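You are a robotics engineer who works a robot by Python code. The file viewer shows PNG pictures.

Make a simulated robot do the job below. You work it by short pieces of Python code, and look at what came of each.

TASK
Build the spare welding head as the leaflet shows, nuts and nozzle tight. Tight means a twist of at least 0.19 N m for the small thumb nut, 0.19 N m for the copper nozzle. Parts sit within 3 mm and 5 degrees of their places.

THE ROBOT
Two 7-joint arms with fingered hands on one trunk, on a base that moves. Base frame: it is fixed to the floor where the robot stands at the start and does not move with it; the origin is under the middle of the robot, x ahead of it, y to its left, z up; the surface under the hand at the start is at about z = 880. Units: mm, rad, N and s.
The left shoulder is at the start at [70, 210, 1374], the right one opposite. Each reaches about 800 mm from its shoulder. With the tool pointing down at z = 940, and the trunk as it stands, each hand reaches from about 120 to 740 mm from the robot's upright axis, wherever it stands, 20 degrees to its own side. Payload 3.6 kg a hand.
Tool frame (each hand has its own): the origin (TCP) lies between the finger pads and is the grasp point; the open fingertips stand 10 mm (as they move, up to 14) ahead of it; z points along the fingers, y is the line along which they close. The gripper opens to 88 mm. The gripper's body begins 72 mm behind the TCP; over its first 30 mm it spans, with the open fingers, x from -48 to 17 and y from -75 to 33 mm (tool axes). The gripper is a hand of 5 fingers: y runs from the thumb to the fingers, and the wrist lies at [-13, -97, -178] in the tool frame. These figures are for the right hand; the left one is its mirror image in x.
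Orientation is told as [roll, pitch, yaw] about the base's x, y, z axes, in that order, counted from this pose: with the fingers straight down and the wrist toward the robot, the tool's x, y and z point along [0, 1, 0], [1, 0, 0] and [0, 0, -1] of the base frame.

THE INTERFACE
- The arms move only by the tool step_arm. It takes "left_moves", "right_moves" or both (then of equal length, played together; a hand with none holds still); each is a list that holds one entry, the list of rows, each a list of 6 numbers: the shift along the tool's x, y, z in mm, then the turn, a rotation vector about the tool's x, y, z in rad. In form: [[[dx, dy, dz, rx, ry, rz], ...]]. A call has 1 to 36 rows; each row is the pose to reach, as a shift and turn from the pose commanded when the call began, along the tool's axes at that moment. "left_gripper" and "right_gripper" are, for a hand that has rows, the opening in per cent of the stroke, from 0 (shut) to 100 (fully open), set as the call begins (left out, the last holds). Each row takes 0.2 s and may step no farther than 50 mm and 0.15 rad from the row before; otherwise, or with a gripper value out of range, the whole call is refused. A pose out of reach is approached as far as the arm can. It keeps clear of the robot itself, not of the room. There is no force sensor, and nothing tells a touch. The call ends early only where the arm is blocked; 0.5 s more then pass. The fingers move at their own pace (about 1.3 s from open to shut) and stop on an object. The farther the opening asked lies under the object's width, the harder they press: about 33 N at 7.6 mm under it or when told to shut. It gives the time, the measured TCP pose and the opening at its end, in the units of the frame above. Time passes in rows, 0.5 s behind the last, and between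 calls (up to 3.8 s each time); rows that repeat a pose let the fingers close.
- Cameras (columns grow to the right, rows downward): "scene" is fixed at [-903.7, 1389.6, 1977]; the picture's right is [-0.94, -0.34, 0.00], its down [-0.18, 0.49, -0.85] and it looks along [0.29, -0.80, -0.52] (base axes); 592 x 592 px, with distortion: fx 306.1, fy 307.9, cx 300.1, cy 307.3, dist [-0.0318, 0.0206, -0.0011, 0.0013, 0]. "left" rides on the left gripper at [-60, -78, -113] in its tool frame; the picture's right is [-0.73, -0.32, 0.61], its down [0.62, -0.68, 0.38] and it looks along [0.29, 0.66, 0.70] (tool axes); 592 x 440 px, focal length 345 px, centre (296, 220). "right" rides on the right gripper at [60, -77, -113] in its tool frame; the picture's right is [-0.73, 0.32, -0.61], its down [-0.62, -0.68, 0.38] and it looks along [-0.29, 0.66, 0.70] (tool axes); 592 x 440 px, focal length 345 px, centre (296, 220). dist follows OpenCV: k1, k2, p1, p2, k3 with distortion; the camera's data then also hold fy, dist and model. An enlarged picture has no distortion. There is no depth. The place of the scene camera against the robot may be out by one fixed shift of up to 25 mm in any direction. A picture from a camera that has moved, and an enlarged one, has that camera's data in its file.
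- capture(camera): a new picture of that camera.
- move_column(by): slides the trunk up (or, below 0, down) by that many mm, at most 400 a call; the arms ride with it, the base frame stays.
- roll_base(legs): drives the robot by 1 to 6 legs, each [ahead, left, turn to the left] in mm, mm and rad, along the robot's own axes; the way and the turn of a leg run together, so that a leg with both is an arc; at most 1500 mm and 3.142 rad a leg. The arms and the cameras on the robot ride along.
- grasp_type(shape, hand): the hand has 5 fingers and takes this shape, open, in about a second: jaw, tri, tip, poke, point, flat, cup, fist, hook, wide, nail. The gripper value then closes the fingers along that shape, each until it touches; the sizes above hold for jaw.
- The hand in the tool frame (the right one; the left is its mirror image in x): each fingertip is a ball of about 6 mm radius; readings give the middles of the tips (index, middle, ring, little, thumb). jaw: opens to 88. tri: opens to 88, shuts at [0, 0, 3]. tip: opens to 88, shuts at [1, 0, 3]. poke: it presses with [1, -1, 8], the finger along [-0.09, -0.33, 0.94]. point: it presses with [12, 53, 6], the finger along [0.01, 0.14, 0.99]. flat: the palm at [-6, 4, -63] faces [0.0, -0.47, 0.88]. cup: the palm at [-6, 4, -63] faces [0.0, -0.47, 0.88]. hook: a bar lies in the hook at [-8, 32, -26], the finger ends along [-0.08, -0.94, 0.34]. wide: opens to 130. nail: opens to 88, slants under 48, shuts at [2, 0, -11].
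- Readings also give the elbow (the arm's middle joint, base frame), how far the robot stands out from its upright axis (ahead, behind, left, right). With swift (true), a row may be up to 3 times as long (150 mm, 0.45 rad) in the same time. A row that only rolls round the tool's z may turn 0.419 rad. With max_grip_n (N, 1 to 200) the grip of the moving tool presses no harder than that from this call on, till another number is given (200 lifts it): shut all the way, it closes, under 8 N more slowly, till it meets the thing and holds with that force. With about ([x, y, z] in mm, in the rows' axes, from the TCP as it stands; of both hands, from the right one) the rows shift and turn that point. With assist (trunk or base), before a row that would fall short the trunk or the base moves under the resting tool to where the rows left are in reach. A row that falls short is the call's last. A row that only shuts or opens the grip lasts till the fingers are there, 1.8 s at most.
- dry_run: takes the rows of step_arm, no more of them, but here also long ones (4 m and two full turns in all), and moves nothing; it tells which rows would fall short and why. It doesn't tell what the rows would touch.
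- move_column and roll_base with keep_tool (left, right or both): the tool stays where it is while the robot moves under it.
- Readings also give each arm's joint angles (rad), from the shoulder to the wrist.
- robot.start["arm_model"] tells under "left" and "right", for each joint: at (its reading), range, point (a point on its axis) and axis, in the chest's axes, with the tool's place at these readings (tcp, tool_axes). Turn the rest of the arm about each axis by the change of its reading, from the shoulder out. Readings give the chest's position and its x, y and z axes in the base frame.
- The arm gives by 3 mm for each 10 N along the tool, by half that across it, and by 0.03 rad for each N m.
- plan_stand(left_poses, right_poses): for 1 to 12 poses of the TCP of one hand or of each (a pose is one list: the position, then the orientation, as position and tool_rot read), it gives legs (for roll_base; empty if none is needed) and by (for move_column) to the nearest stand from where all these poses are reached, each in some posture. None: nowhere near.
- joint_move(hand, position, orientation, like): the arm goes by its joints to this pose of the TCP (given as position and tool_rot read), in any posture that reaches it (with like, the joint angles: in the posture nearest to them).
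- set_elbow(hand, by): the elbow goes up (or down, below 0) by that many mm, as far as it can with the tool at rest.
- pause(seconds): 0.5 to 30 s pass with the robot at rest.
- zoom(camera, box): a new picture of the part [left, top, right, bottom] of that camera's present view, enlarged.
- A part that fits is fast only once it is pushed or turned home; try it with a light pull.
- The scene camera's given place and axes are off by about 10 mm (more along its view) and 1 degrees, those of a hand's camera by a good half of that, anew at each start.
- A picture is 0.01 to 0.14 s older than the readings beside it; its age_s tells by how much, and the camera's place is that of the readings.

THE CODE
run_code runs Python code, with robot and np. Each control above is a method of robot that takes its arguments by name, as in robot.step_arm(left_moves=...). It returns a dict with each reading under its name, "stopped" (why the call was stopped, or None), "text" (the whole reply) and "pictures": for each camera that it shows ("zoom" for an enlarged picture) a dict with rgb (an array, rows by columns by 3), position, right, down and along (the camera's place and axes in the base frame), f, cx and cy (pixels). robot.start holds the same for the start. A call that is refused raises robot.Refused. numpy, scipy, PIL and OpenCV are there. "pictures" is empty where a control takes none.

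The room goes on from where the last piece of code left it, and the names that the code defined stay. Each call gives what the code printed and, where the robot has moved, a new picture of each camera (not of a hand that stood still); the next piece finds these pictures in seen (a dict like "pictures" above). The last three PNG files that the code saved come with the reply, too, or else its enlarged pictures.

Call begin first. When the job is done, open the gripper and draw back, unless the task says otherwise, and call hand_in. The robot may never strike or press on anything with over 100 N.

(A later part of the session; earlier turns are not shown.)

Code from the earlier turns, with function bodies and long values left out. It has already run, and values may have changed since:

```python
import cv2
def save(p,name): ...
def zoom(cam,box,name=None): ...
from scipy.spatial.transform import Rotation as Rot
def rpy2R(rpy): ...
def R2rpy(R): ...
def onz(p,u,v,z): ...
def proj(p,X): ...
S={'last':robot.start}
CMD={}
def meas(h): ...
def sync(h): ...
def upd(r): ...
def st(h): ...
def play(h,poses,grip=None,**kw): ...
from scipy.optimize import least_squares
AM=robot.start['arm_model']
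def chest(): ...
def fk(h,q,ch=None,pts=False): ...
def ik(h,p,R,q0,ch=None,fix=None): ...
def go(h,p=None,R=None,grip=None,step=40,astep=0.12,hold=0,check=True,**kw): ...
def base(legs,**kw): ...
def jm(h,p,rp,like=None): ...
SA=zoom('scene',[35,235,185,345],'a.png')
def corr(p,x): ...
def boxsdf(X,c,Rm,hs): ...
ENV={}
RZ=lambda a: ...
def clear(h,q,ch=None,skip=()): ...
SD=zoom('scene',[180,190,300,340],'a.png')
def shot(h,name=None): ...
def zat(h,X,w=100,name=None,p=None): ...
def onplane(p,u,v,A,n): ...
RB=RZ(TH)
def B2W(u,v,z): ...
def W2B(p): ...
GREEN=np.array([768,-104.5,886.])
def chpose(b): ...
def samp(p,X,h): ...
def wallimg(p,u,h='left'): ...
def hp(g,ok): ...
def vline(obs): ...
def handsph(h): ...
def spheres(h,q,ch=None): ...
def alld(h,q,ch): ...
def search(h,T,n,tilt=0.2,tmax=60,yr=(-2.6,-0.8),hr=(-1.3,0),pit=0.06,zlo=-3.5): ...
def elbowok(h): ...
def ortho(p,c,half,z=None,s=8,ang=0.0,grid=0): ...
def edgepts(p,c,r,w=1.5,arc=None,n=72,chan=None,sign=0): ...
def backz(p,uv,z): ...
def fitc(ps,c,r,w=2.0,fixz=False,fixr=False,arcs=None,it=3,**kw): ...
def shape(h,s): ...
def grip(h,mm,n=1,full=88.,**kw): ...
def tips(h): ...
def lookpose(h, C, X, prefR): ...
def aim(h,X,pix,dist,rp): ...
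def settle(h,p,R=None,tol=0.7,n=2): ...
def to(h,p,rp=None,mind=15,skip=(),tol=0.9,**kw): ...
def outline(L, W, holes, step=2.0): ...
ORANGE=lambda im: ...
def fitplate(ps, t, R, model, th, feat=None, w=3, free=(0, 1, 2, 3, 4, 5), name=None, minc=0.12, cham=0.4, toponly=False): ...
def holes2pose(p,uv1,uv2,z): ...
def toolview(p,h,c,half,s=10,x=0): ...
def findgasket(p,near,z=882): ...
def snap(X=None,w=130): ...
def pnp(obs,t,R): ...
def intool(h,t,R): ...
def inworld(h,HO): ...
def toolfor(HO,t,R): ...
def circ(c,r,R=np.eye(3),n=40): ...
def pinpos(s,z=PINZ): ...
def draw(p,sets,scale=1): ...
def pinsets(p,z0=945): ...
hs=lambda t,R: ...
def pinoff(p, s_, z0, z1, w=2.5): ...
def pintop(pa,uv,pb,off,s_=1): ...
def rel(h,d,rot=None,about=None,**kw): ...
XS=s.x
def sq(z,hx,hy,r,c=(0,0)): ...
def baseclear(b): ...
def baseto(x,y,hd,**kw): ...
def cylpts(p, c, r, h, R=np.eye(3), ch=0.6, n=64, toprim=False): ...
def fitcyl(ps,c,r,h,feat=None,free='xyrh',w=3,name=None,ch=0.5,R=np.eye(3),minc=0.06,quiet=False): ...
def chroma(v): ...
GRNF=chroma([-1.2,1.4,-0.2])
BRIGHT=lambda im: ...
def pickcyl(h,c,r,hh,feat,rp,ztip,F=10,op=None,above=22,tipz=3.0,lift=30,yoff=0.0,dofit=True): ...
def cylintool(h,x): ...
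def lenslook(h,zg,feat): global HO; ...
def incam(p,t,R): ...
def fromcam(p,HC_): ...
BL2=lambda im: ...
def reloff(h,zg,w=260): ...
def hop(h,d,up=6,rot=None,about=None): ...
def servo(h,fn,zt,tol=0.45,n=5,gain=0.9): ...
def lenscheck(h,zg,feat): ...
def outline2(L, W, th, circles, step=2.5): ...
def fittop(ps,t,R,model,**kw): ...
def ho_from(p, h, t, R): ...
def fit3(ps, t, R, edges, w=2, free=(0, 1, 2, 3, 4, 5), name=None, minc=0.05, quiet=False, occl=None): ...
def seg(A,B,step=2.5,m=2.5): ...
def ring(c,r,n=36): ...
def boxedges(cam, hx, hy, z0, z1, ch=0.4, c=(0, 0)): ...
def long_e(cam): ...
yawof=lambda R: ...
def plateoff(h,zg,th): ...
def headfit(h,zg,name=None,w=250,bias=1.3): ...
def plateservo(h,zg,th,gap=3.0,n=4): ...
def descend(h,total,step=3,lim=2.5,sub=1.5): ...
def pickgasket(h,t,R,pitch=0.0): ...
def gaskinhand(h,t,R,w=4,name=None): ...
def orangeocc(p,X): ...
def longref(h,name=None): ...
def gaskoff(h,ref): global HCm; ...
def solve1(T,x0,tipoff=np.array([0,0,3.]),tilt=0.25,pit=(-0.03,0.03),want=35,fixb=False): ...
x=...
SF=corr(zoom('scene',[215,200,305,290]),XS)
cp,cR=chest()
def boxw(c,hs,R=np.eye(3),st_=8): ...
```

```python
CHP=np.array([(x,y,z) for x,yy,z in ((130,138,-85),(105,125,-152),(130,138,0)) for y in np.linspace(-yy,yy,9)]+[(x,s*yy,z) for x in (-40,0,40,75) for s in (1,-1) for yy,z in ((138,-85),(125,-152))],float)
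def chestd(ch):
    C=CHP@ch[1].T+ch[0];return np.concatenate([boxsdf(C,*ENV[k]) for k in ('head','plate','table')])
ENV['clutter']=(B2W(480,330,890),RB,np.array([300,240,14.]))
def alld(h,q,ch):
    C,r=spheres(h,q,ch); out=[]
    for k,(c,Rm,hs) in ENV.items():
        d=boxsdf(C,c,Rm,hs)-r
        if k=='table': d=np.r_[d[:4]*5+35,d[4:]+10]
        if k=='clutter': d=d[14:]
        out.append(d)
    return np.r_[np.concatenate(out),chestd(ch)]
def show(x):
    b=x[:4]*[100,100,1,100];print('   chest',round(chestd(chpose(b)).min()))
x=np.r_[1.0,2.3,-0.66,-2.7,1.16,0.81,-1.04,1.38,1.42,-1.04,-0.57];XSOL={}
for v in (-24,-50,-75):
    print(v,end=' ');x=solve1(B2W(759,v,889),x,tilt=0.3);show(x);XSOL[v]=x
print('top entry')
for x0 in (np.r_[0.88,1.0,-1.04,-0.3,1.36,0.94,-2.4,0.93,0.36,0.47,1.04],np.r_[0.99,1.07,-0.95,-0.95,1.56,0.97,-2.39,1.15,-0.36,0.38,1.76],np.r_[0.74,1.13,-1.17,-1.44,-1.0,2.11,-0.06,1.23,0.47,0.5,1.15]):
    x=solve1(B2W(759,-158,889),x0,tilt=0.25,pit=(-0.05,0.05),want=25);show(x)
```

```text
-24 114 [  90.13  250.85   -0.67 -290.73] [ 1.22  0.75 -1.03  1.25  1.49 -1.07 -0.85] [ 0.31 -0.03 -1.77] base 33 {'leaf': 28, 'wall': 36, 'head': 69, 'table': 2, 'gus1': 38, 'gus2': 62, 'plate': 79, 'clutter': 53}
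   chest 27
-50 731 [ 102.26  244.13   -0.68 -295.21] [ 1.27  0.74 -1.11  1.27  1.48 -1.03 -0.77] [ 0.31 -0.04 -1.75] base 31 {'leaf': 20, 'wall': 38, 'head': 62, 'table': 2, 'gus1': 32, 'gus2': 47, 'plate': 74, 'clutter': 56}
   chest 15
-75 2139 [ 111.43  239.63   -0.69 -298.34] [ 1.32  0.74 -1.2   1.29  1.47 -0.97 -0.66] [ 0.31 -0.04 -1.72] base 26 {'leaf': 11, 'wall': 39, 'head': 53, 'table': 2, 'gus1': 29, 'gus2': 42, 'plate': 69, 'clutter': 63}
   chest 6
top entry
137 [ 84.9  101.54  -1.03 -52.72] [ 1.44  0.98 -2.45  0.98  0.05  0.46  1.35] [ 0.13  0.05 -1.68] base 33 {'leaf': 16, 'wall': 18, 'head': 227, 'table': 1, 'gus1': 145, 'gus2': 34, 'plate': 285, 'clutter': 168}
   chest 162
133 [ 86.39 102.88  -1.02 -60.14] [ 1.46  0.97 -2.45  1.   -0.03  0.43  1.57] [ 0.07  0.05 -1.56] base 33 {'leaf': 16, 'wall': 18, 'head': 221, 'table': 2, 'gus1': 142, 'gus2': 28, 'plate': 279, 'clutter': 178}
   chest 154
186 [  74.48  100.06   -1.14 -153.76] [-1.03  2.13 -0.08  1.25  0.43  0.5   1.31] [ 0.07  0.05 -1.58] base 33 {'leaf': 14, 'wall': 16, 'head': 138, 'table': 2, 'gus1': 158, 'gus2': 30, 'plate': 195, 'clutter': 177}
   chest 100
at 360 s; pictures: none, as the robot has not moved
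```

```python
ims=[]
shape('left','cup')
for o in (50,35,20):
    play('left',[CMD['left']]*4,grip=o);print(o,tips('left').tolist())
shape('left','tri');grip('left',48,n=5)
_hs=handsph
def hs_cup(h):
    s=_hs(h).copy();s[0,:3]=(-14,68,-7);s[1,:3]=(7,73,0);s[2,:3]=(29,70,-7);s[3,:3]=(-44,33,-30);s[4,:3]=(-10,55,-35);s[5,:3]=(48,52,-25);s[6,:3]=(-36,0,-55);return s
handsph=hs_cup
x=np.r_[0.9,2.5,-0.67,-2.8,1.22,0.75,-1.03,1.25,1.49,-1.07,-0.85]
for pit in (0.0,0.15,0.25,0.35):
    print(pit,end=' ');x=solve1(B2W(759,-181,888),x,tipoff=np.array([-3.5,70.5,-3.5]),tilt=0.35,pit=(-0.03,pit));show(x)
handsph=_hs
```

```text
50 [[-15.3, 71.0, -12.7], [7.8, 80.0, -6.1], [29.8, 71.7, -10.8], [51.3, 54.0, -22.6], [-46.2, 34.1, -28.7]]
35 [[-13.6, 65.3, -6.9], [8.6, 73.3, -2.5], [29.5, 66.0, -7.2], [49.5, 49.8, -19.8], [-45.3, 33.0, -30.4]]
20 [[-11.9, 56.5, -4.1], [8.4, 64.0, 2.0], [27.3, 58.8, -2.0], [48.7, 43.3, -16.1], [-45.1, 34.0, -28.6]]
0.0 7762 [ 121.59  233.17   -0.7  -301.87] [ 1.37  0.7  -1.29  1.27  1.34 -0.9  -0.49] [ 0.37 -0.03 -1.63] base 23 {'leaf': -5, 'wall': 15, 'head': 42, 'table': 0, 'gus1': 19, 'gus2': 26, 'plate': 61, 'clutter': 67}
   chest -3
0.15 4305 [ 117.07  236.41   -0.7  -301.83] [ 1.33  0.72 -1.32  1.26  1.43 -0.72 -0.55] [ 0.37 -0.17 -1.64] base 24 {'leaf': 7, 'wall': 14, 'head': 46, 'table': 1, 'gus1': 19, 'gus2': 25, 'plate': 63, 'clutter': 59}
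   chest 1
0.25 3106 [ 113.5   238.35   -0.7  -300.77] [ 1.32  0.74 -1.36  1.24  1.55 -0.59 -0.64] [ 0.37 -0.26 -1.66] base 26 {'leaf': 13, 'wall': 14, 'head': 50, 'table': 1, 'gus1': 19, 'gus2': 25, 'plate': 65, 'clutter': 56}
   chest 4
0.35 2660 [ 111.63  239.48   -0.69 -299.79] [ 1.31  0.74 -1.4   1.22  1.73 -0.49 -0.69] [ 0.28 -0.36 -1.59] base 26 {'leaf': 17, 'wall': 11, 'head': 52, 'table': 2, 'gus1': 19, 'gus2': 22, 'plate': 66, 'clutter': 54}
   chest 6
at 368 s; pictures: scene
```

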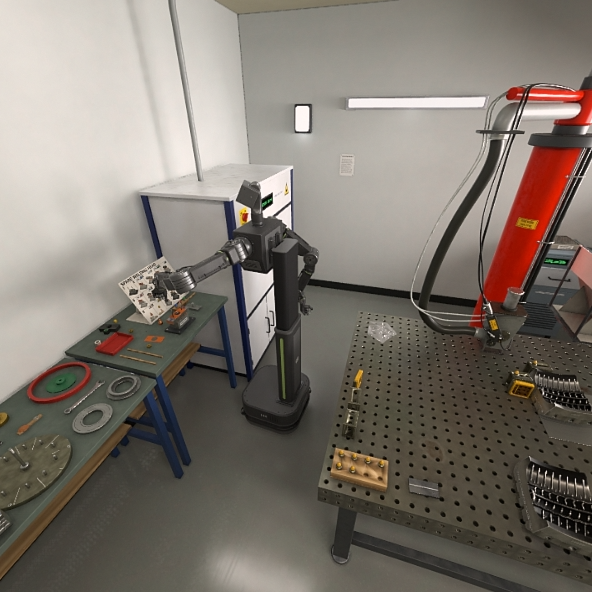

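```python
def handsph(h):
    s=[(7,30,2,7),(-7,30,2,7),(-36,20,-25,11),(0,-30,1,7),(5,42,-35,12),(-36,30,-50,12),(0,-42,-40,14),(0,20,-70,18),(-30,20,-70,18),(-15,-20,-85,32),(-15,-50,-90,30),(63,-84,-125,22),(35,-70,-125,14),(-13,-65,-135,35),(-13,-97,-178,46)]
    s=np.array(s,float)
    if h=='left': s[:,0]*=-1
    return s
bG=np.array([86.,103,-1.02,-60]);qG=np.array([1.46,0.97,-2.45,1.0,-0.03,0.43,1.57])
RG=rpy2R([0.09,0.02,-1.58]);TG=B2W(759,-158,889.5)-RG@[0,0,3]
for q3 in (-2.56,-2.45,-2.3,-2.15,-2.0):
    q,e=ik('left',TG,RG,qG,chpose(bG),fix=(2,q3));print(q3,q.round(2),round(e,1),fk('left',q,chpose(bG),True)[2][3].round(),{k:v for k,v in clear('left',q,chpose(bG)).items() if k in('leaf','wall','gus2','cab')})
bU=bG.copy();bU[3]=20;q=qG
for dz in (80,110,140,170,200,230,260,300):
    best=None
    for du in (0,4,8,12):
      for ro in (0.03,0.09,0.15):
        R_=rpy2R([ro,0.02,-1.58]);qq,e=ik('left',TG+B2W(du,0,dz),R_,q,chpose(bU),fix=(2,-2.42));c=clear('left',qq,chpose(bU));m=min(c['leaf'][0],c['wall'][0])
        if best is None or m>best[0]: best=(m,du,ro,qq.round(2),c['leaf'],c['wall'])
    q=best[3];print(dz,best)
```

```text
-2.56 [ 1.5   0.95 -2.56  1.01  0.24  0.43  1.34] 0.0 [ 603.  118. 1279.] {'leaf': (16, 22), 'wall': (19, 14), 'cab': (42, 4), 'gus2': (34, 11)}
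-2.45 [ 1.46  0.98 -2.45  1.01  0.07  0.42  1.45] 0.0 [ 603.  126. 1274.] {'leaf': (15, 22), 'wall': (19, 14), 'cab': (42, 4), 'gus2': (34, 11)}
-2.3 [ 1.4   1.02 -2.3   1.01 -0.14  0.42  1.58] 0.0 [ 603.  136. 1266.] {'leaf': (13, 23), 'wall': (19, 14), 'cab': (42, 4), 'gus2': (34, 11)}
-2.15 [ 1.32  1.05 -2.15  1.01 -0.33  0.44  1.69] 0.0 [ 602.  145. 1258.] {'leaf': (10, 23), 'wall': (19, 14), 'cab': (42, 4), 'gus2': (34, 11)}
-2.0 [ 1.25  1.07 -2.    1.01 -0.5   0.46  1.79] 0.0 [ 600.  153. 1250.] {'leaf': (7, 23), 'wall': (19, 14), 'cab': (42, 4), 'gus2': (34, 11)}
80 (24, 4, 0.15, array([ 1.46,  1.  , -2.42,  1.06,  0.02,  0.34,  1.43]), (26, 11), (24, 2))
110 (16, 12, 0.15, array([ 1.55,  1.05, -2.42,  1.11, -0.19,  0.37,  1.62]), (17, 11), (16, 2))
140 (11, 8, 0.09, array([ 1.64,  1.1 , -2.42,  1.14, -0.36,  0.46,  1.79]), (14, 11), (11, 14))
170 (21, 4, 0.15, array([ 1.77,  1.18, -2.42,  1.3 , -0.71,  0.41,  2.06]), (21, 11), (24, 2))
200 (28, 0, 0.15, array([ 1.87,  1.23, -2.42,  1.37, -0.9 ,  0.47,  2.23]), (45, 11), (28, 2))
230 (28, 0, 0.15, array([ 1.97,  1.26, -2.42,  1.41, -1.  ,  0.55,  2.33]), (70, 4), (28, 2))
260 (28, 0, 0.15, array([ 2.06,  1.29, -2.42,  1.44, -1.07,  0.63,  2.39]), (78, 0), (28, 2))
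300 (28, 0, 0.15, array([ 2.18,  1.31, -2.42,  1.46, -1.12,  0.73,  2.45]), (90, 0), (28, 2))
at 368 s; pictures: none, as the robot has not moved
```

```python
cp,cR=chest()
def equiv(T,R,b):
    c,Rb=chpose(b);cp,cR=chest();Rz=RZ(S['last']['robot x, y, heading'][2]);return cp+Rz@Rb.T@(T-c),Rz@Rb.T@R
Tpre=TG+B2W(-50,0,295);Rpre=rpy2R([0.12,0.02,-1.58])
Pe,Re=equiv(Tpre,Rpre,bU);print(Pe,R2rpy(Re))
qpre,e=ik('left',Pe,Re,np.array([2.18,1.31,-2.42,1.46,-1.12,0.73,2.45]),fix=(2,-2.4));print(qpre,e)
to('left',Pe,Re,tol=None)
q0=np.array(S['last']['left_joint angles'])
for s in np.linspace(0,1,7): qq=q0+(qpre-q0)*s;print(fk('left',qq)[0].round(),min(v[0] for v in clear('left',qq).values()))
```

```text
[ 330.73   360.858 1189.587] [ 0.12   0.02  -0.558]
[ 2.214  1.391 -2.4    1.669 -1.329  0.746  2.688] 1.7340461712433853e-05
left t 369.5 pos [ 327.3  361.8 1189.7] rpy [0.116, 0.018, -0.559] open 47.7 err [-3.43   0.942  0.113] q [1.367, 1.461, -1.431, 1.695, 1.667, -0.885, -0.414]
[ 325.  361. 1192.] 176
[ 385.  403. 1223.] 240
[ 428.  401. 1276.] 256
[ 439.  358. 1307.] 257
[ 417.  312. 1292.] 254
[ 376.  308. 1239.] 206
[ 331.  361. 1190.] 174
at 370 s; pictures: scene, left
```

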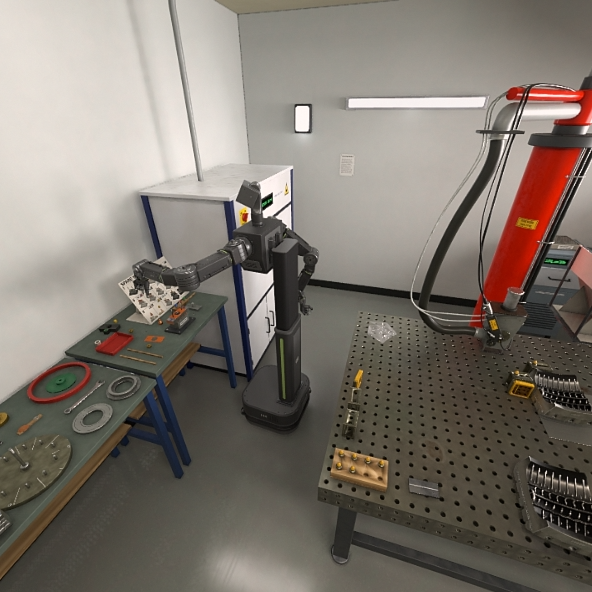

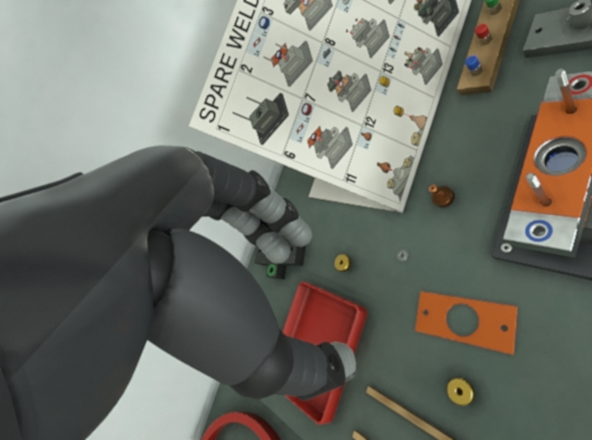

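```python
jm('left',Pe,R2rpy(Re),qpre)
def entry(dz):
    du=np.interp(dz,[0,80,110,140,170,200],[0,4,8,8,4,0]);ro=np.interp(dz,[0,80,110,140,170,200],[0.09,0.13,0.13,0.11,0.14,0.14])
    return TG+B2W(du,0,dz),rpy2R([ro,0.02,-1.58])
def rehearse(dz):
    Pe,Re=equiv(*entry(dz),bU);go('left',Pe,Re,step=15);q=np.array(S['last']['left_joint angles']);c=clear('left',q,chpose(bU));print(dz,q,c['leaf'],c['wall'])
for dz in (290,200,140): rehearse(dz)
def ovl(name,box=None,sc=1.5):
    q=np.array(S['last']['left_joint angles']);C,r=spheres('left',q)
    if box is None:
        u=proj(corr(sc_full,XS),C[13]);box=[int(u[0]-40),int(u[1]-42),int(u[0]+40),int(u[1]+38)]
    Z=corr(zoom('scene',box),XS);im=cv2.resize(Z['rgb'],None,fx=sc,fy=sc,interpolation=cv2.INTER_CUBIC)
    for c,rr in zip(C[:28],r[:28]):
        u=proj(Z,c)*sc;cv2.circle(im,(int(u[0]),int(u[1])),int(rr*sc*Z['f']/((c-Z['position'])@Z['along'])),(0,255,0),1)
    save(im,name);return Z
sc_full=robot.start['pictures']['scene']
ovl('a.png')
rehearse(100);rehearse(80);ovl('b.png')
```

```text
left t 373.1 pos [ 330.2  360.2 1189.6] rpy [0.119, 0.021, -0.557] open 47.8 err [-0.53  -0.658  0.013] q [2.117, 1.421, -2.276, 1.691, -1.379, 0.775, 2.716]
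290 [ 1.977  1.347 -2.169  1.457 -1.208  0.782  2.484] (86, 0) (30, 2)
200 [ 1.714  1.283 -2.168  1.377 -1.065  0.548  2.328] (49, 11) (29, 2)
140 [ 1.445  1.19  -2.044  1.192 -0.794  0.494  2.058] (11, 11) (16, 14)
100 [ 1.295  1.131 -1.974  1.11  -0.702  0.433  1.939] (16, 11) (21, 14)
80 [ 1.216  1.1   -1.927  1.063 -0.651  0.419  1.874] (24, 11) (24, 14)
at 380 s; pictures: scene, left, a.png, b.png
```

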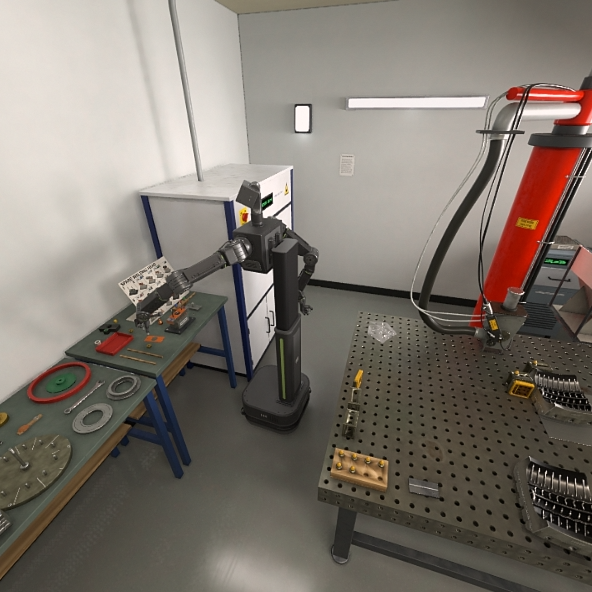

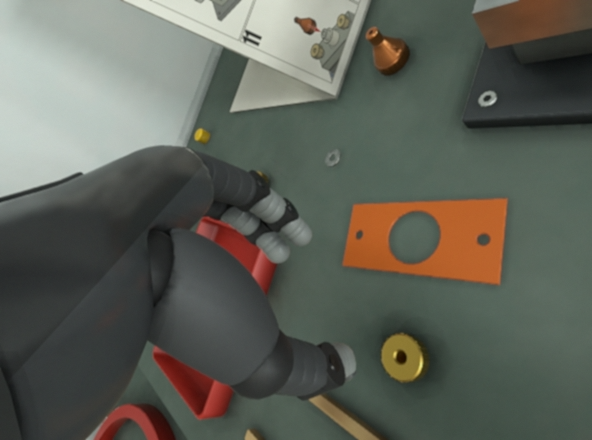

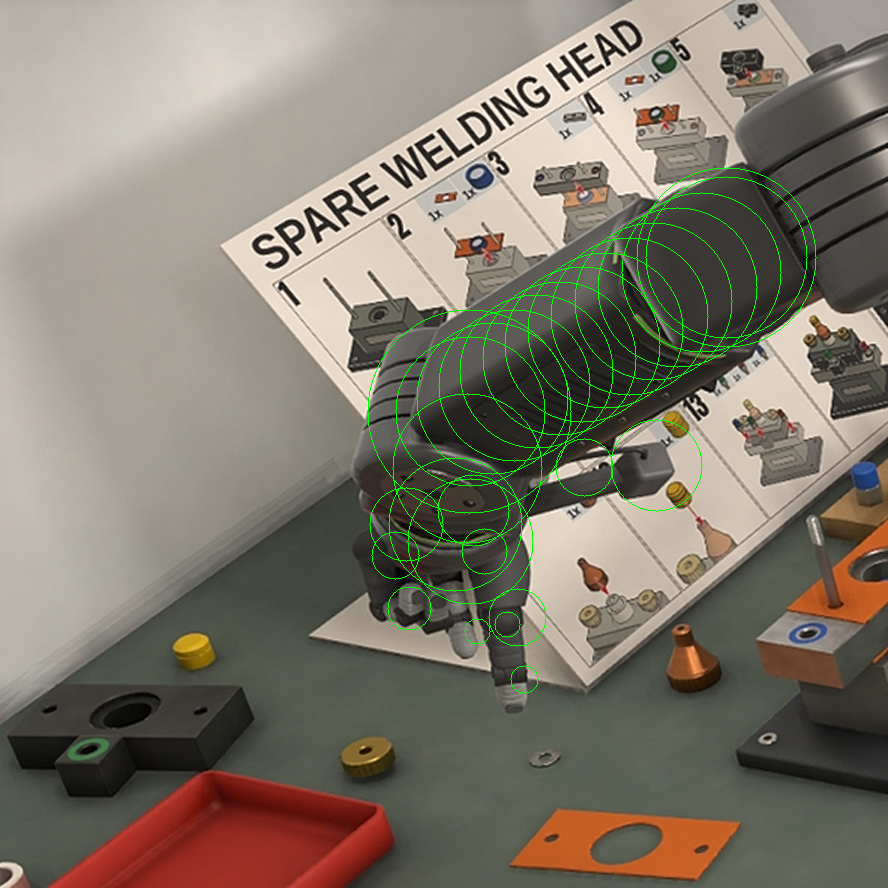

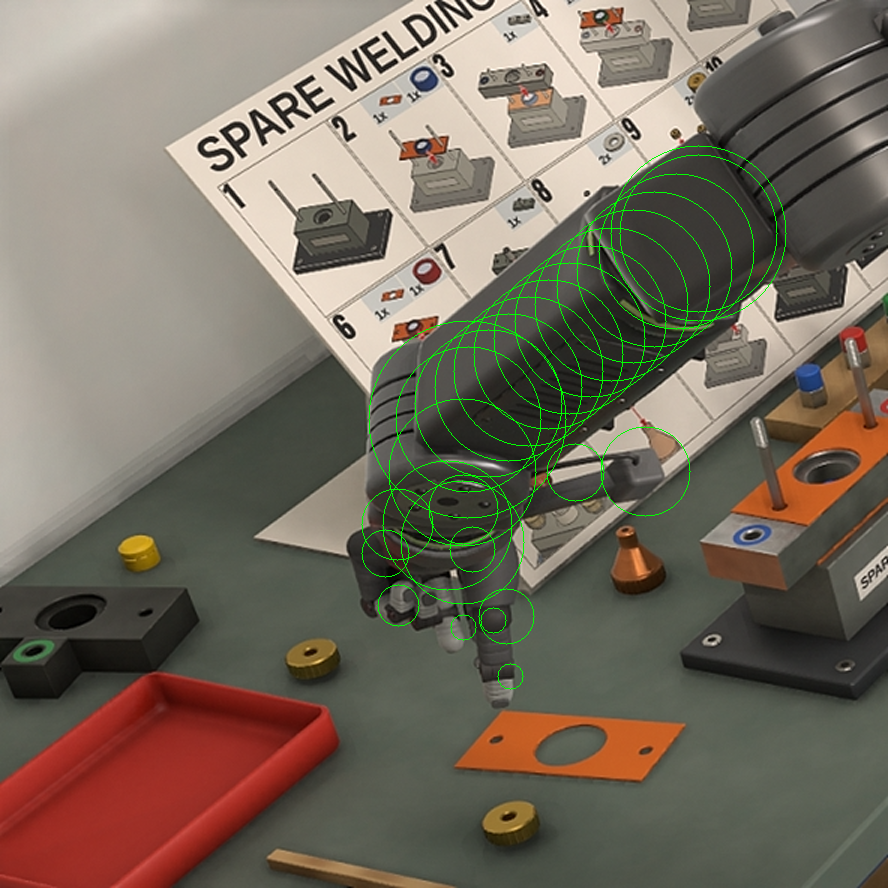

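```python
def linkframe(h,q,k,ch=None):
    m=AM[h]; Rt=np.eye(3); t=np.zeros(3)
    for i in range(k):
        ax=np.array(m['axis'][i]);ax=ax/np.linalg.norm(ax); pt=np.array(m['point'][i])
        Ri=Rot.from_rotvec(ax*(q[i]-m['at'][i])).as_matrix(); t=Rt@(pt-Ri@pt)+t; Rt=Rt@Ri
    cp,cR=chest() if ch is None else ch
    return cp+cR@t,cR@Rt
def forearm(h,q,ch=None):
    t,Rl=linkframe(h,q,5,ch);m=AM[h]
    w=Rl@np.array(m['point'][5])+t;a5=Rl@np.array(m['axis'][4]);a6=Rl@np.array(m['axis'][5])
    a5/=np.linalg.norm(a5);a6/=np.linalg.norm(a6)
    return w,np.c_[a5,a6,np.cross(a5,a6)]   # x: toward the elbow, y: joint 6 axis
def fbox(h,q,ch,y0,y1,b,x0=30,x1=180):
    w,M=forearm(h,q,ch);return boxw(w+M@[(x0+x1)/2,(y0+y1)/2,0],[(x1-x0)/2,(y1-y0)/2,b],M,4)
Z1=corr(zoom('scene',[125,275,195,345]),XS);q1=np.array(S['last']['left_joint angles']);ch1=chest();P1=meas('left');tp1=tips('left')
r=upd(robot.set_elbow(hand='left',by=30));sync('left');print(r['left_joint angles'],r['left_elbow'],[l for l in r['text'].split('\n') if 'reach' in l])
Z2=corr(zoom('scene',[125,275,195,345]),XS);q2=np.array(S['last']['left_joint angles']);ch2=chest()
def shiftcam(Z,X,uv):
    d=np.array(uv)-proj(Z,X);Z=dict(Z);Z['cx']+=d[0];Z['cy']+=d[1];return Z
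save(np.hstack([draw(Z,[(fbox('left',q,ch,-30,30,30),(0,255,0)),(P1[0]+tp1@P1[1].T,(255,0,0))],1.4) for Z,q,ch in ((Z1,q1,ch1),(Z2,q2,ch2))]),'a.png')
qa=np.array([1.211, 0.588, -0.866, 0.667, 1.775, -1.237, -0.648]);cha=(np.array([3.7,201.8,1374.6]),np.eye(3))
im=draw(corr(SA,XS),[(fbox('left',qa,cha,-30,30,30),(0,255,0))],3);save(im[650:1150,50:850],'b.png')
```

```text
[1.452, 1.018, -2.386, 1.058, -0.054, 0.367, 1.497] [67.3, 390.8, 1354.9] []
at 381 s; pictures: scene, a.png, b.png
```

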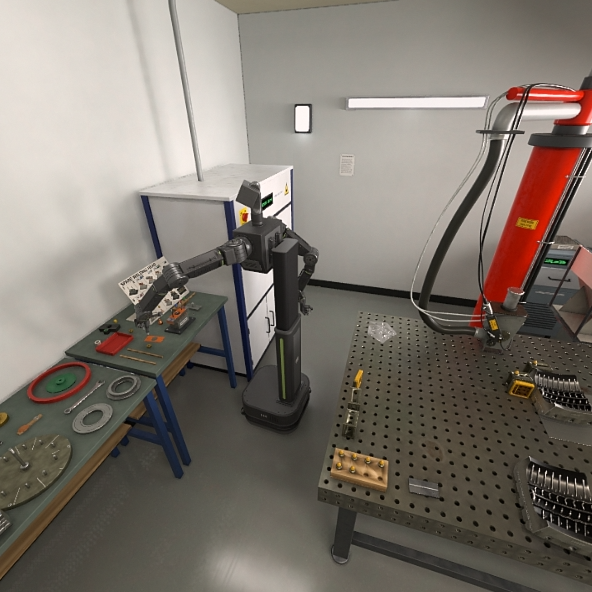

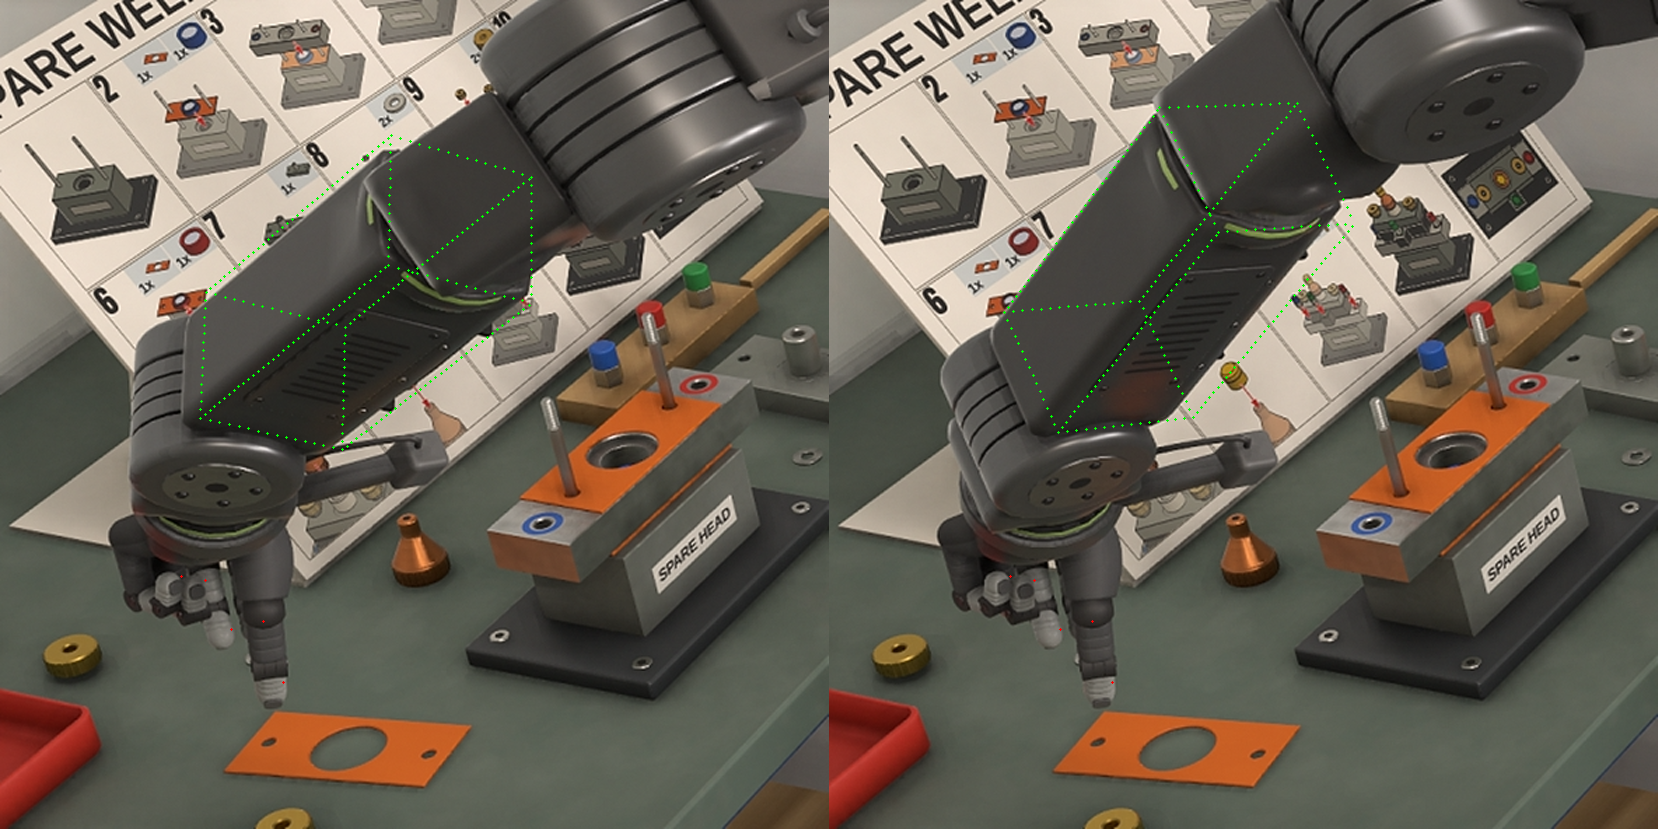

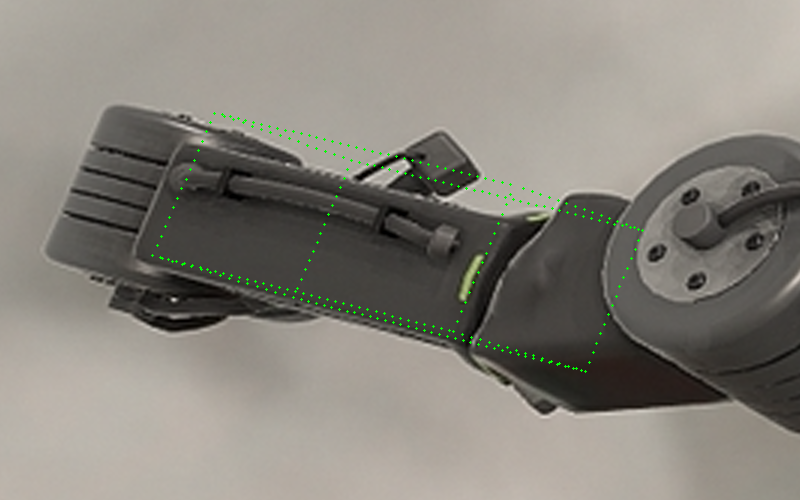

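```python
Pe,Re=equiv(Tpre,Rpre,bU);go('left',Pe,Re,step=25);st('left')
baseto(-150,103,0.0)
base([[0,0,-1.02-S['last']['robot x, y, heading'][2]]])
baseto(40,103,-1.02);st('left')
b=S['last']['robot x, y, heading'];print(baseclear(b+[0]).round(),clear('left',np.array(S['last']['left_joint angles'])))
Z=corr(zoom('scene',[160,250,290,380]),XS)
save(draw(Z,[(sq(860,55,115,25,(-107,0))@RZ(b[2]).T+[b[0],b[1],0],(0,255,255)),(np.array([B2W(195,v,880) for v in range(-200,560,15)]),(255,0,0))],1.3),'a.png')
```

```text
left t 383.6 pos [ 330.6  360.9 1191.2] rpy [0.124, 0.022, -0.558] open 47.8 err [-1.43   0.142  0.713] q [2.162, 1.408, -2.323, 1.691, -1.375, 0.771, 2.721]
base [-149.8, 105.2, -0.005] [-151.2, 102.7, 1397.6]
base [-154.3, 101.0, -1.006] [-150.0, 102.7, 1395.9]
base [45.3, 103.4, -1.025] [48.0, 104.5, 1396.8]
left t 391.2 pos [ 678.  -106.6 1188.8] rpy [0.121, 0.022, -1.579] open 47.8 err [0. 0. 0.] q [2.162, 1.41, -2.323, 1.691, -1.374, 0.773, 2.719]
[ 87. 244.  73. 265.  75. 281. 108. 314. 153.  56.  99. 358.] {'leaf': (33, 0), 'wall': (117, 14), 'cab': (47, 4), 'head': (313, 39), 'table': (299, 0), 'gus1': (284, 3), 'gus2': (116, 3), 'plate': (371, 39), 'clutter': (350, 3)}
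at 391 s; pictures: scene, right, left, a.png
```

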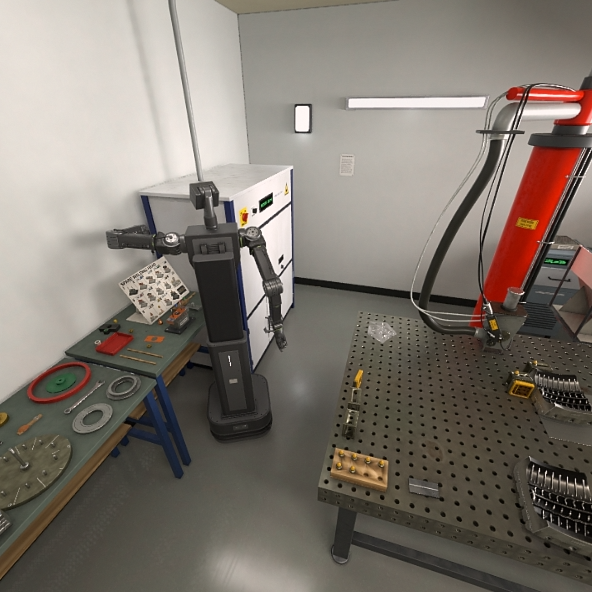

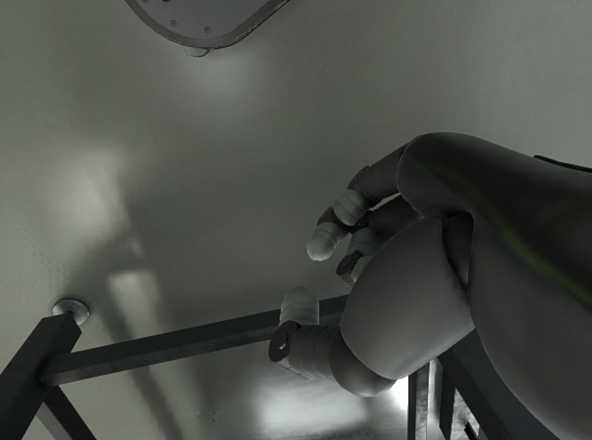

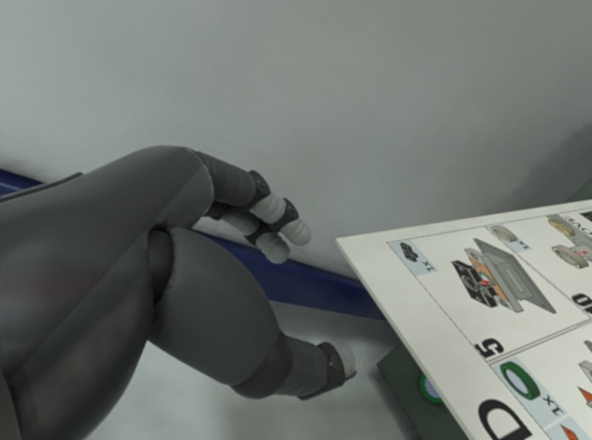

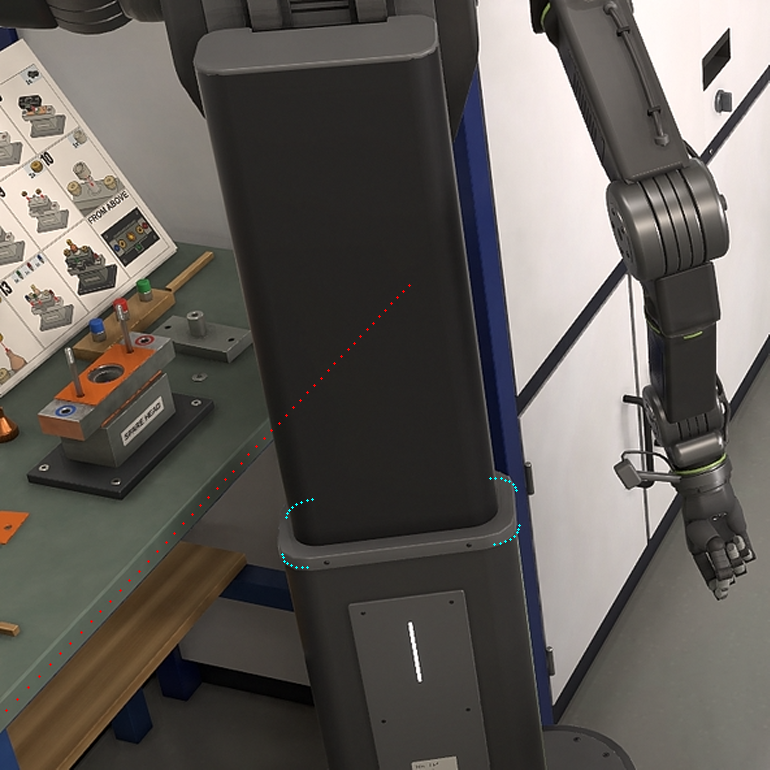

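```python
baseto(87,104,-1.025);b=S['last']['robot x, y, heading'];print(baseclear(b+[0]).round())
def cl_():
    q=np.array(S['last']['left_joint angles']);c=clear('left',q);return {k:c[k] for k in ('leaf','wall','cab','gus1','gus2')}
go('left',*entry(290),step=15);settle('left',*entry(290),tol=1.5);st('left');print(cl_())
E1=shot('left');g1=zat('left',GREEN,110,'a.png')
c=np.array([768,-104.5,880]);x=fitcyl([g1],c,17.15,12.8,GRNF,free='xy',w=6,name='a.png');x=fitcyl([g1],x[:3],17.15,12.8,GRNF,free='xy',w=2,name='a.png');print(W2B(x[:3]))
save(draw(E1,[(np.array([B2W(663,v,1145) for v in range(-194,100,4)]),(255,0,0))]),'b.png')
```

```text
base [84.9, 109.7, -1.026] [91.0, 104.6, 1397.7]
[ 47. 204.  33. 225.  35. 241.  68. 274. 134.  41.  84. 318.]
left t 395.1 pos [ 767.2 -103.4 1183. ] rpy [0.136, 0.018, -1.58] open 47.8 err [-0.753  0.953  0.513] q [2.019, 1.339, -2.232, 1.459, -1.183, 0.763, 2.477]
{'leaf': (83, 0), 'wall': (30, 14), 'cab': (42, 4), 'gus1': (288, 30), 'gus2': (165, 3)}
cyl [ 767.45 -100.91  880.  ] r 17.15 h 12.80 tilt [0. 0.] med 0.19 [53]
cyl [ 767.5 -100.9  880. ] r 17.15 h 12.80 tilt [0. 0.] med 0.119 [41]
[ 758.518 -154.561  880.   ]
at 395 s; pictures: scene, right, left, a.png, b.png
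```

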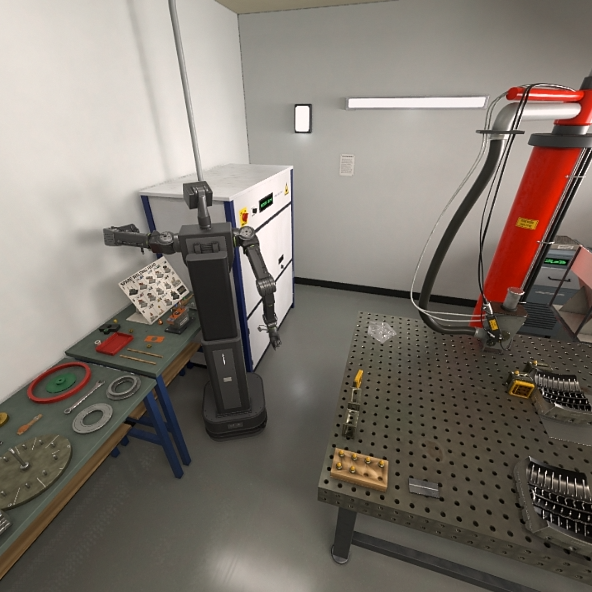

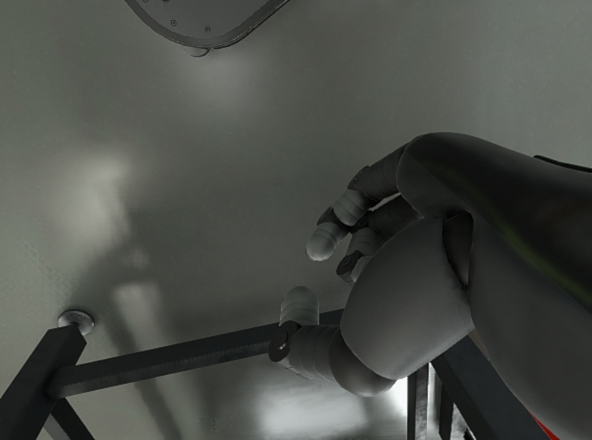

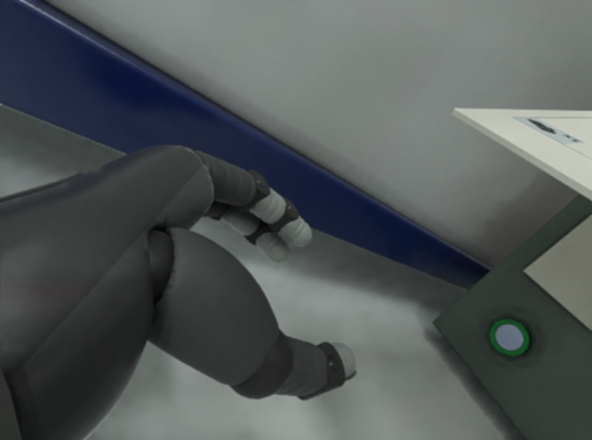

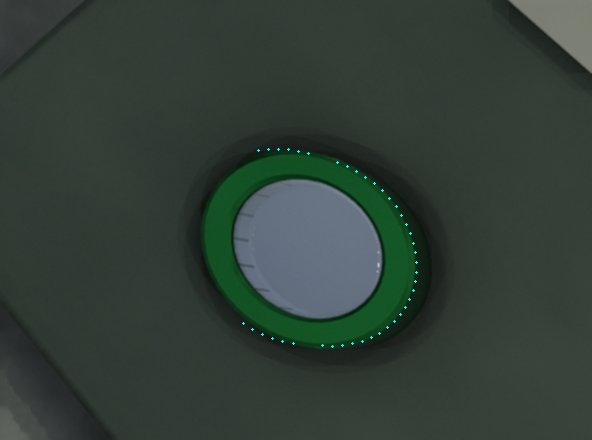

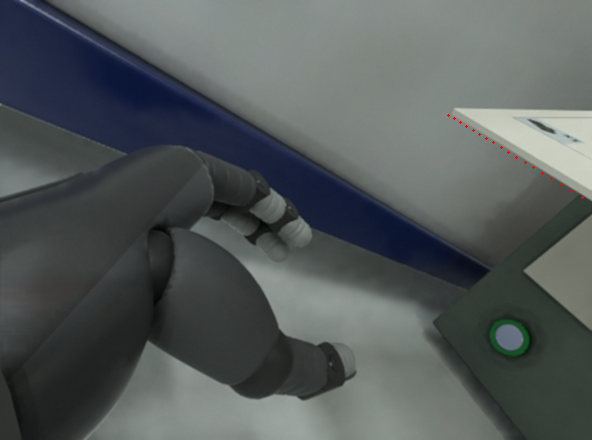

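```python
def glass(h,c,z=892.3,w=130,name=None):
    g=zat(h,[c[0],c[1],z],w);im=g['rgb'].astype(float)
    m=((im[...,2]>im[...,0]*1.05)&(im[...,2]>im[...,1]*1.02)&(im[...,2]<im[...,0]*1.5)&(im[...,2]>70)).astype(np.uint8)
    m=cv2.morphologyEx(m,cv2.MORPH_OPEN,np.ones((7,7),np.uint8));n,lab,stt,cen=cv2.connectedComponentsWithStats(m);k=1+stt[1:,4].argmax()
    c0=onz(g,*cen[k],z);x,med,n=fitc([g],c0,11.75,w=2,fixz=True);print('glass',x,med,n)
    if name: save(draw(g,[(circ(x[:3],x[3]),(255,0,0))]),name)
    return x
x=glass('left',GREEN,name='a.png');TG=np.array([x[0],x[1],889.0])-RG@[0,0,3];print(W2B(TG))
def stepto(p,R,step=6,lim=3.0):
    e0=meas('left')[0]-CMD['left'][0]
    go('left',p,R,step=step,check=False);e=meas('left')[0]-CMD['left'][0]
    print(W2B(meas('left')[0]).round(1),'err',e.round(1),'q',S['last']['left_joint angles'],cl_())
    if np.linalg.norm(e)>4.0 and np.linalg.norm(e-e0)>lim: raise RuntimeError('deflection')
def elbow(by):
    c=CMD['left'];r=upd(robot.set_elbow(hand='left',by=by));print('elbow',r['left_joint angles'],r['left_elbow'],meas('left')[0]-c[0])
for dz in (250,210,180,165,150,135,120,100,80): stepto(*entry(dz),step=10 if dz>170 else 5)
```

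```text
glass [765.707 -99.268 892.3    11.909] 0.053 [72]
[ 756.57  -152.845  891.987]
[ 757.  -152.7 1141. ] err [ 0.5  0.2 -1. ] q [1.92, 1.342, -2.231, 1.457, -1.159, 0.668, 2.433] {'leaf': (71, 4), 'wall': (32, 14), 'cab': (49, 4), 'gus1': (259, 11), 'gus2': (141, 3)}
[ 756.7 -154.3 1102.3] err [ 0.3 -1.5  0.3] q [1.796, 1.306, -2.225, 1.415, -1.08, 0.564, 2.354] {'leaf': (56, 11), 'wall': (32, 14), 'cab': (48, 4), 'gus1': (235, 11), 'gus2': (126, 3)}
[ 759.1 -153.6 1072.8] err [-0.1 -0.8  0.8] q [1.682, 1.269, -2.197, 1.358, -0.988, 0.499, 2.258] {'leaf': (29, 11), 'wall': (30, 14), 'cab': (49, 4), 'gus1': (220, 11), 'gus2': (115, 11)}
[ 760.8 -153.  1057.1] err [-0.4 -0.2  0.1] q [1.618, 1.248, -2.171, 1.321, -0.93, 0.475, 2.199] {'leaf': (18, 11), 'wall': (28, 14), 'cab': (48, 4), 'gus1': (214, 11), 'gus2': (104, 11)}
[ 762.  -152.9 1041.6] err [-1.2 -0.1 -0.4] q [1.543, 1.22, -2.133, 1.265, -0.855, 0.473, 2.128] {'leaf': (9, 11), 'wall': (24, 14), 'cab': (48, 4), 'gus1': (209, 11), 'gus2': (94, 11)}
[ 763.5 -153.3 1026.6] err [-1.  -0.5 -0.4] q [1.464, 1.196, -2.086, 1.213, -0.78, 0.469, 2.049] {'leaf': (5, 11), 'wall': (21, 14), 'cab': (49, 4), 'gus1': (204, 11), 'gus2': (85, 11)}
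[ 763.8 -152.2 1011.5] err [-0.8  0.6 -0.5] q [1.407, 1.173, -2.059, 1.18, -0.742, 0.449, 2.002] {'leaf': (6, 11), 'wall': (21, 14), 'cab': (48, 4), 'gus1': (201, 11), 'gus2': (75, 11)}
[ 762.7 -153.   992.4] err [-0.5 -0.1  0.4] q [1.321, 1.148, -2.012, 1.147, -0.688, 0.414, 1.932] {'leaf': (13, 11), 'wall': (26, 14), 'cab': (48, 4), 'gus1': (188, 22), 'gus2': (62, 11)}
[ 759.5 -152.9  971.6] err [-1.  -0.2 -0.4] q [1.241, 1.119, -1.963, 1.101, -0.635, 0.398, 1.868] {'leaf': (21, 11), 'wall': (28, 14), 'cab': (49, 4), 'gus1': (175, 22), 'gus2': (54, 11)}
at 407 s; pictures: scene, left, a.png
```

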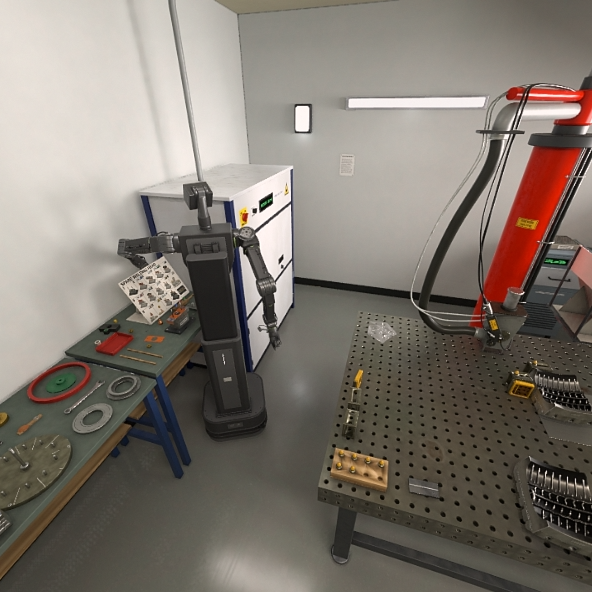

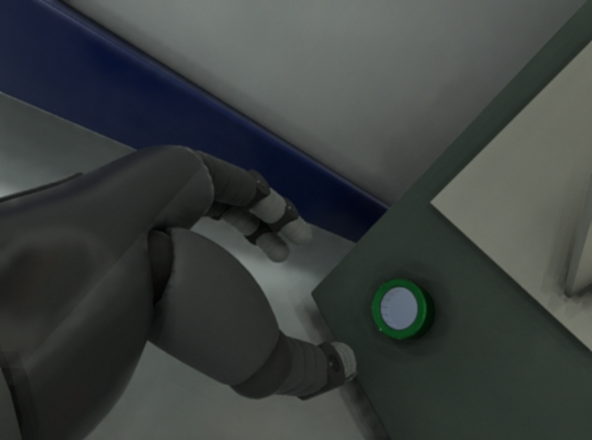

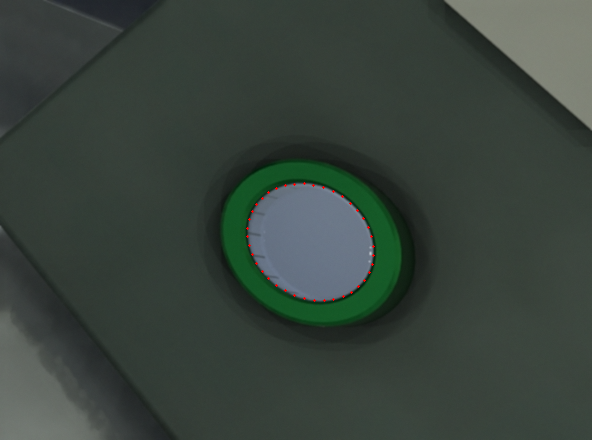

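```python
x=glass('left',GREEN);LG=np.array([x[0],x[1],880.]);print(W2B(LG))
EDGE=np.array([B2W(662.5,v,1144) for v in np.arange(-194,224,3.)])
def foreclear(q,ch):
    w,M=forearm('left',q,ch);Y=(EDGE-w)@M
    d=boxsdf(EDGE,w+M@[110,0,0],M,np.array([90,27,31.]));k=d.argmin();return round(d[k],1),Y[k].round()
cp,cR=chest();q0=np.array(S['last']['left_joint angles']);opts=[]
for ro in (0.0,0.04,0.08,0.12):
    for yw in (-1.45,-1.58,-1.7):
        R_=rpy2R([ro,0.02,yw]);T=LG+[0,0,9]-R_@[0,0,3];ch=(cp-[0,0,80],cR)
        q,e=ik('left',T,R_,qG,ch,fix=(2,-2.42));c=clear('left',q,ch);print(ro,yw,q.round(2),foreclear(q,ch),c['leaf'],c['wall'],c['gus2'])
```

```text
glass [766.775 -99.513 892.3    11.736] 0.101 [72]
[ 757.892 -153.127  880.   ]
0.0 -1.45 [ 1.45  1.   -2.42  1.01  0.    0.43  1.64] (np.float64(12.9), array([148.,  30.,  44.])) (15, 22) (16, 14) (33, 11)
0.0 -1.58 [ 1.42  0.97 -2.42  0.92  0.05  0.56  1.52] (np.float64(14.5), array([155.,  31.,  45.])) (18, 23) (4, 14) (46, 11)
0.0 -1.7 [ 1.39  0.93 -2.42  0.81  0.08  0.69  1.42] (np.float64(14.5), array([163.,  32.,  44.])) (19, 23) (-7, 14) (57, 11)
0.04 -1.45 [ 1.47  1.02 -2.42  1.06 -0.04  0.36  1.65] (np.float64(11.7), array([145.,  31.,  42.])) (13, 22) (23, 5) (28, 11)
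0.04 -1.58 [ 1.44  0.99 -2.42  0.97  0.03  0.5   1.5 ] (np.float64(13.8), array([151.,  32.,  44.])) (17, 23) (11, 14) (42, 11)
0.04 -1.7 [ 1.41  0.95 -2.42  0.88  0.06  0.62  1.39] (np.float64(14.9), array([158.,  33.,  45.])) (18, 23) (0, 14) (54, 11)
0.08 -1.45 [ 1.48  1.03 -2.42  1.11 -0.08  0.3   1.66] (np.float64(10.0), array([141.,  29.,  41.])) (10, 22) (24, 2) (24, 11)
0.08 -1.58 [ 1.46  1.   -2.42  1.03  0.    0.43  1.49] (np.float64(12.4), array([146.,  31.,  43.])) (15, 22) (18, 14) (38, 11)
0.08 -1.7 [ 1.43  0.98 -2.42  0.94  0.05  0.55  1.37] (np.float64(14.3), array([153.,  31.,  45.])) (17, 23) (7, 14) (50, 11)
0.12 -1.45 [ 1.49  1.04 -2.42  1.15 -0.14  0.24  1.69] (np.float64(8.4), array([138.,  27.,  39.])) (7, 22) (26, 2) (20, 11)
0.12 -1.58 [ 1.47  1.02 -2.42  1.08 -0.02  0.37  1.48] (np.float64(10.4), array([142.,  29.,  41.])) (12, 22) (25, 14) (34, 11)
0.12 -1.7 [ 1.45  1.   -2.42  1.    0.03  0.49  1.35] (np.float64(12.9), array([149.,  32.,  43.])) (16, 22) (14, 14) (47, 11)
at 407 s; pictures: 688_zoom.png
```

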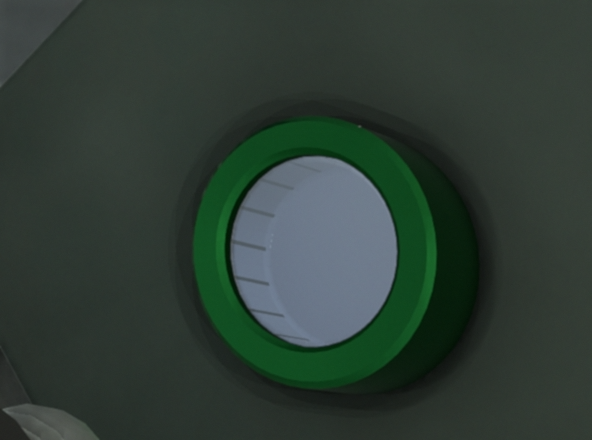

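```python
RG=rpy2R([0.025,0.015,-1.46]);TG=LG+[0,0,9]-RG@[0,0,3]
stepto(TG+[0,0,80],RG,step=3)
elbow(30)
print(foreclear(np.array(S['last']['left_joint angles']),(chest()[0]-[0,0,80],chest()[1])))
def colk(by):
    c=CMD['left'];z0=chest()[0][2];r=upd(robot.move_column(by=by));dz=chest()[0][2]-z0
    CMD['left']=(c[0]+[0,0,by],c[1]);sync('right');q=np.array(r['left_joint angles'])
    print('col',round(dz,1),W2B(meas('left')[0]).round(1),'err',(meas('left')[0]-CMD['left'][0]).round(1),q,foreclear(q,chest()),cl_()['wall'])
    if r['stopped']: raise RuntimeError('stopped')
for by in (-25,-20,-12): colk(by)
x=glass('left',LG,name='a.png')
```

```text
[ 755.7 -152.8  972. ] err [-2.1  0.3  0. ] q [1.25, 1.11, -1.984, 1.079, -0.588, 0.415, 1.993] {'leaf': (16, 11), 'wall': (24, 14), 'cab': (47, 4), 'gus1': (177, 22), 'gus2': (51, 11)}
elbow [1.482, 1.028, -2.426, 1.079, -0.017, 0.372, 1.628] [607.4, 139.5, 1353.0] [-1.506  0.266  0.101]
(np.float64(12.4), array([144.,  31.,  43.]))
col -21.5 [ 757.1 -153.6  946.9] err [-0.7 -0.4 -0.1] [ 1.478  1.018 -2.44   1.068  0.023  0.374  1.6  ] (np.float64(39.0), array([83., 37., 69.])) (23, 14)
col -21.2 [ 756.4 -153.3  927.9] err [-1.4 -0.2  0.9] [ 1.484  1.019 -2.443  1.072  0.021  0.374  1.604] (np.float64(29.0), array([104.,  35.,  59.])) (23, 14)
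col -9.7 [ 756.3 -152.4  914.9] err [-1.6  0.7 -0.1] [ 1.47   1.019 -2.429  1.066  0.014  0.374  1.606] (np.float64(23.0), array([116.,  33.,  53.])) (23, 14)
glass [ 767.309 -100.484  892.3     11.702] 0.106 [72]
at 412 s; pictures: scene, right, left, a.png
```

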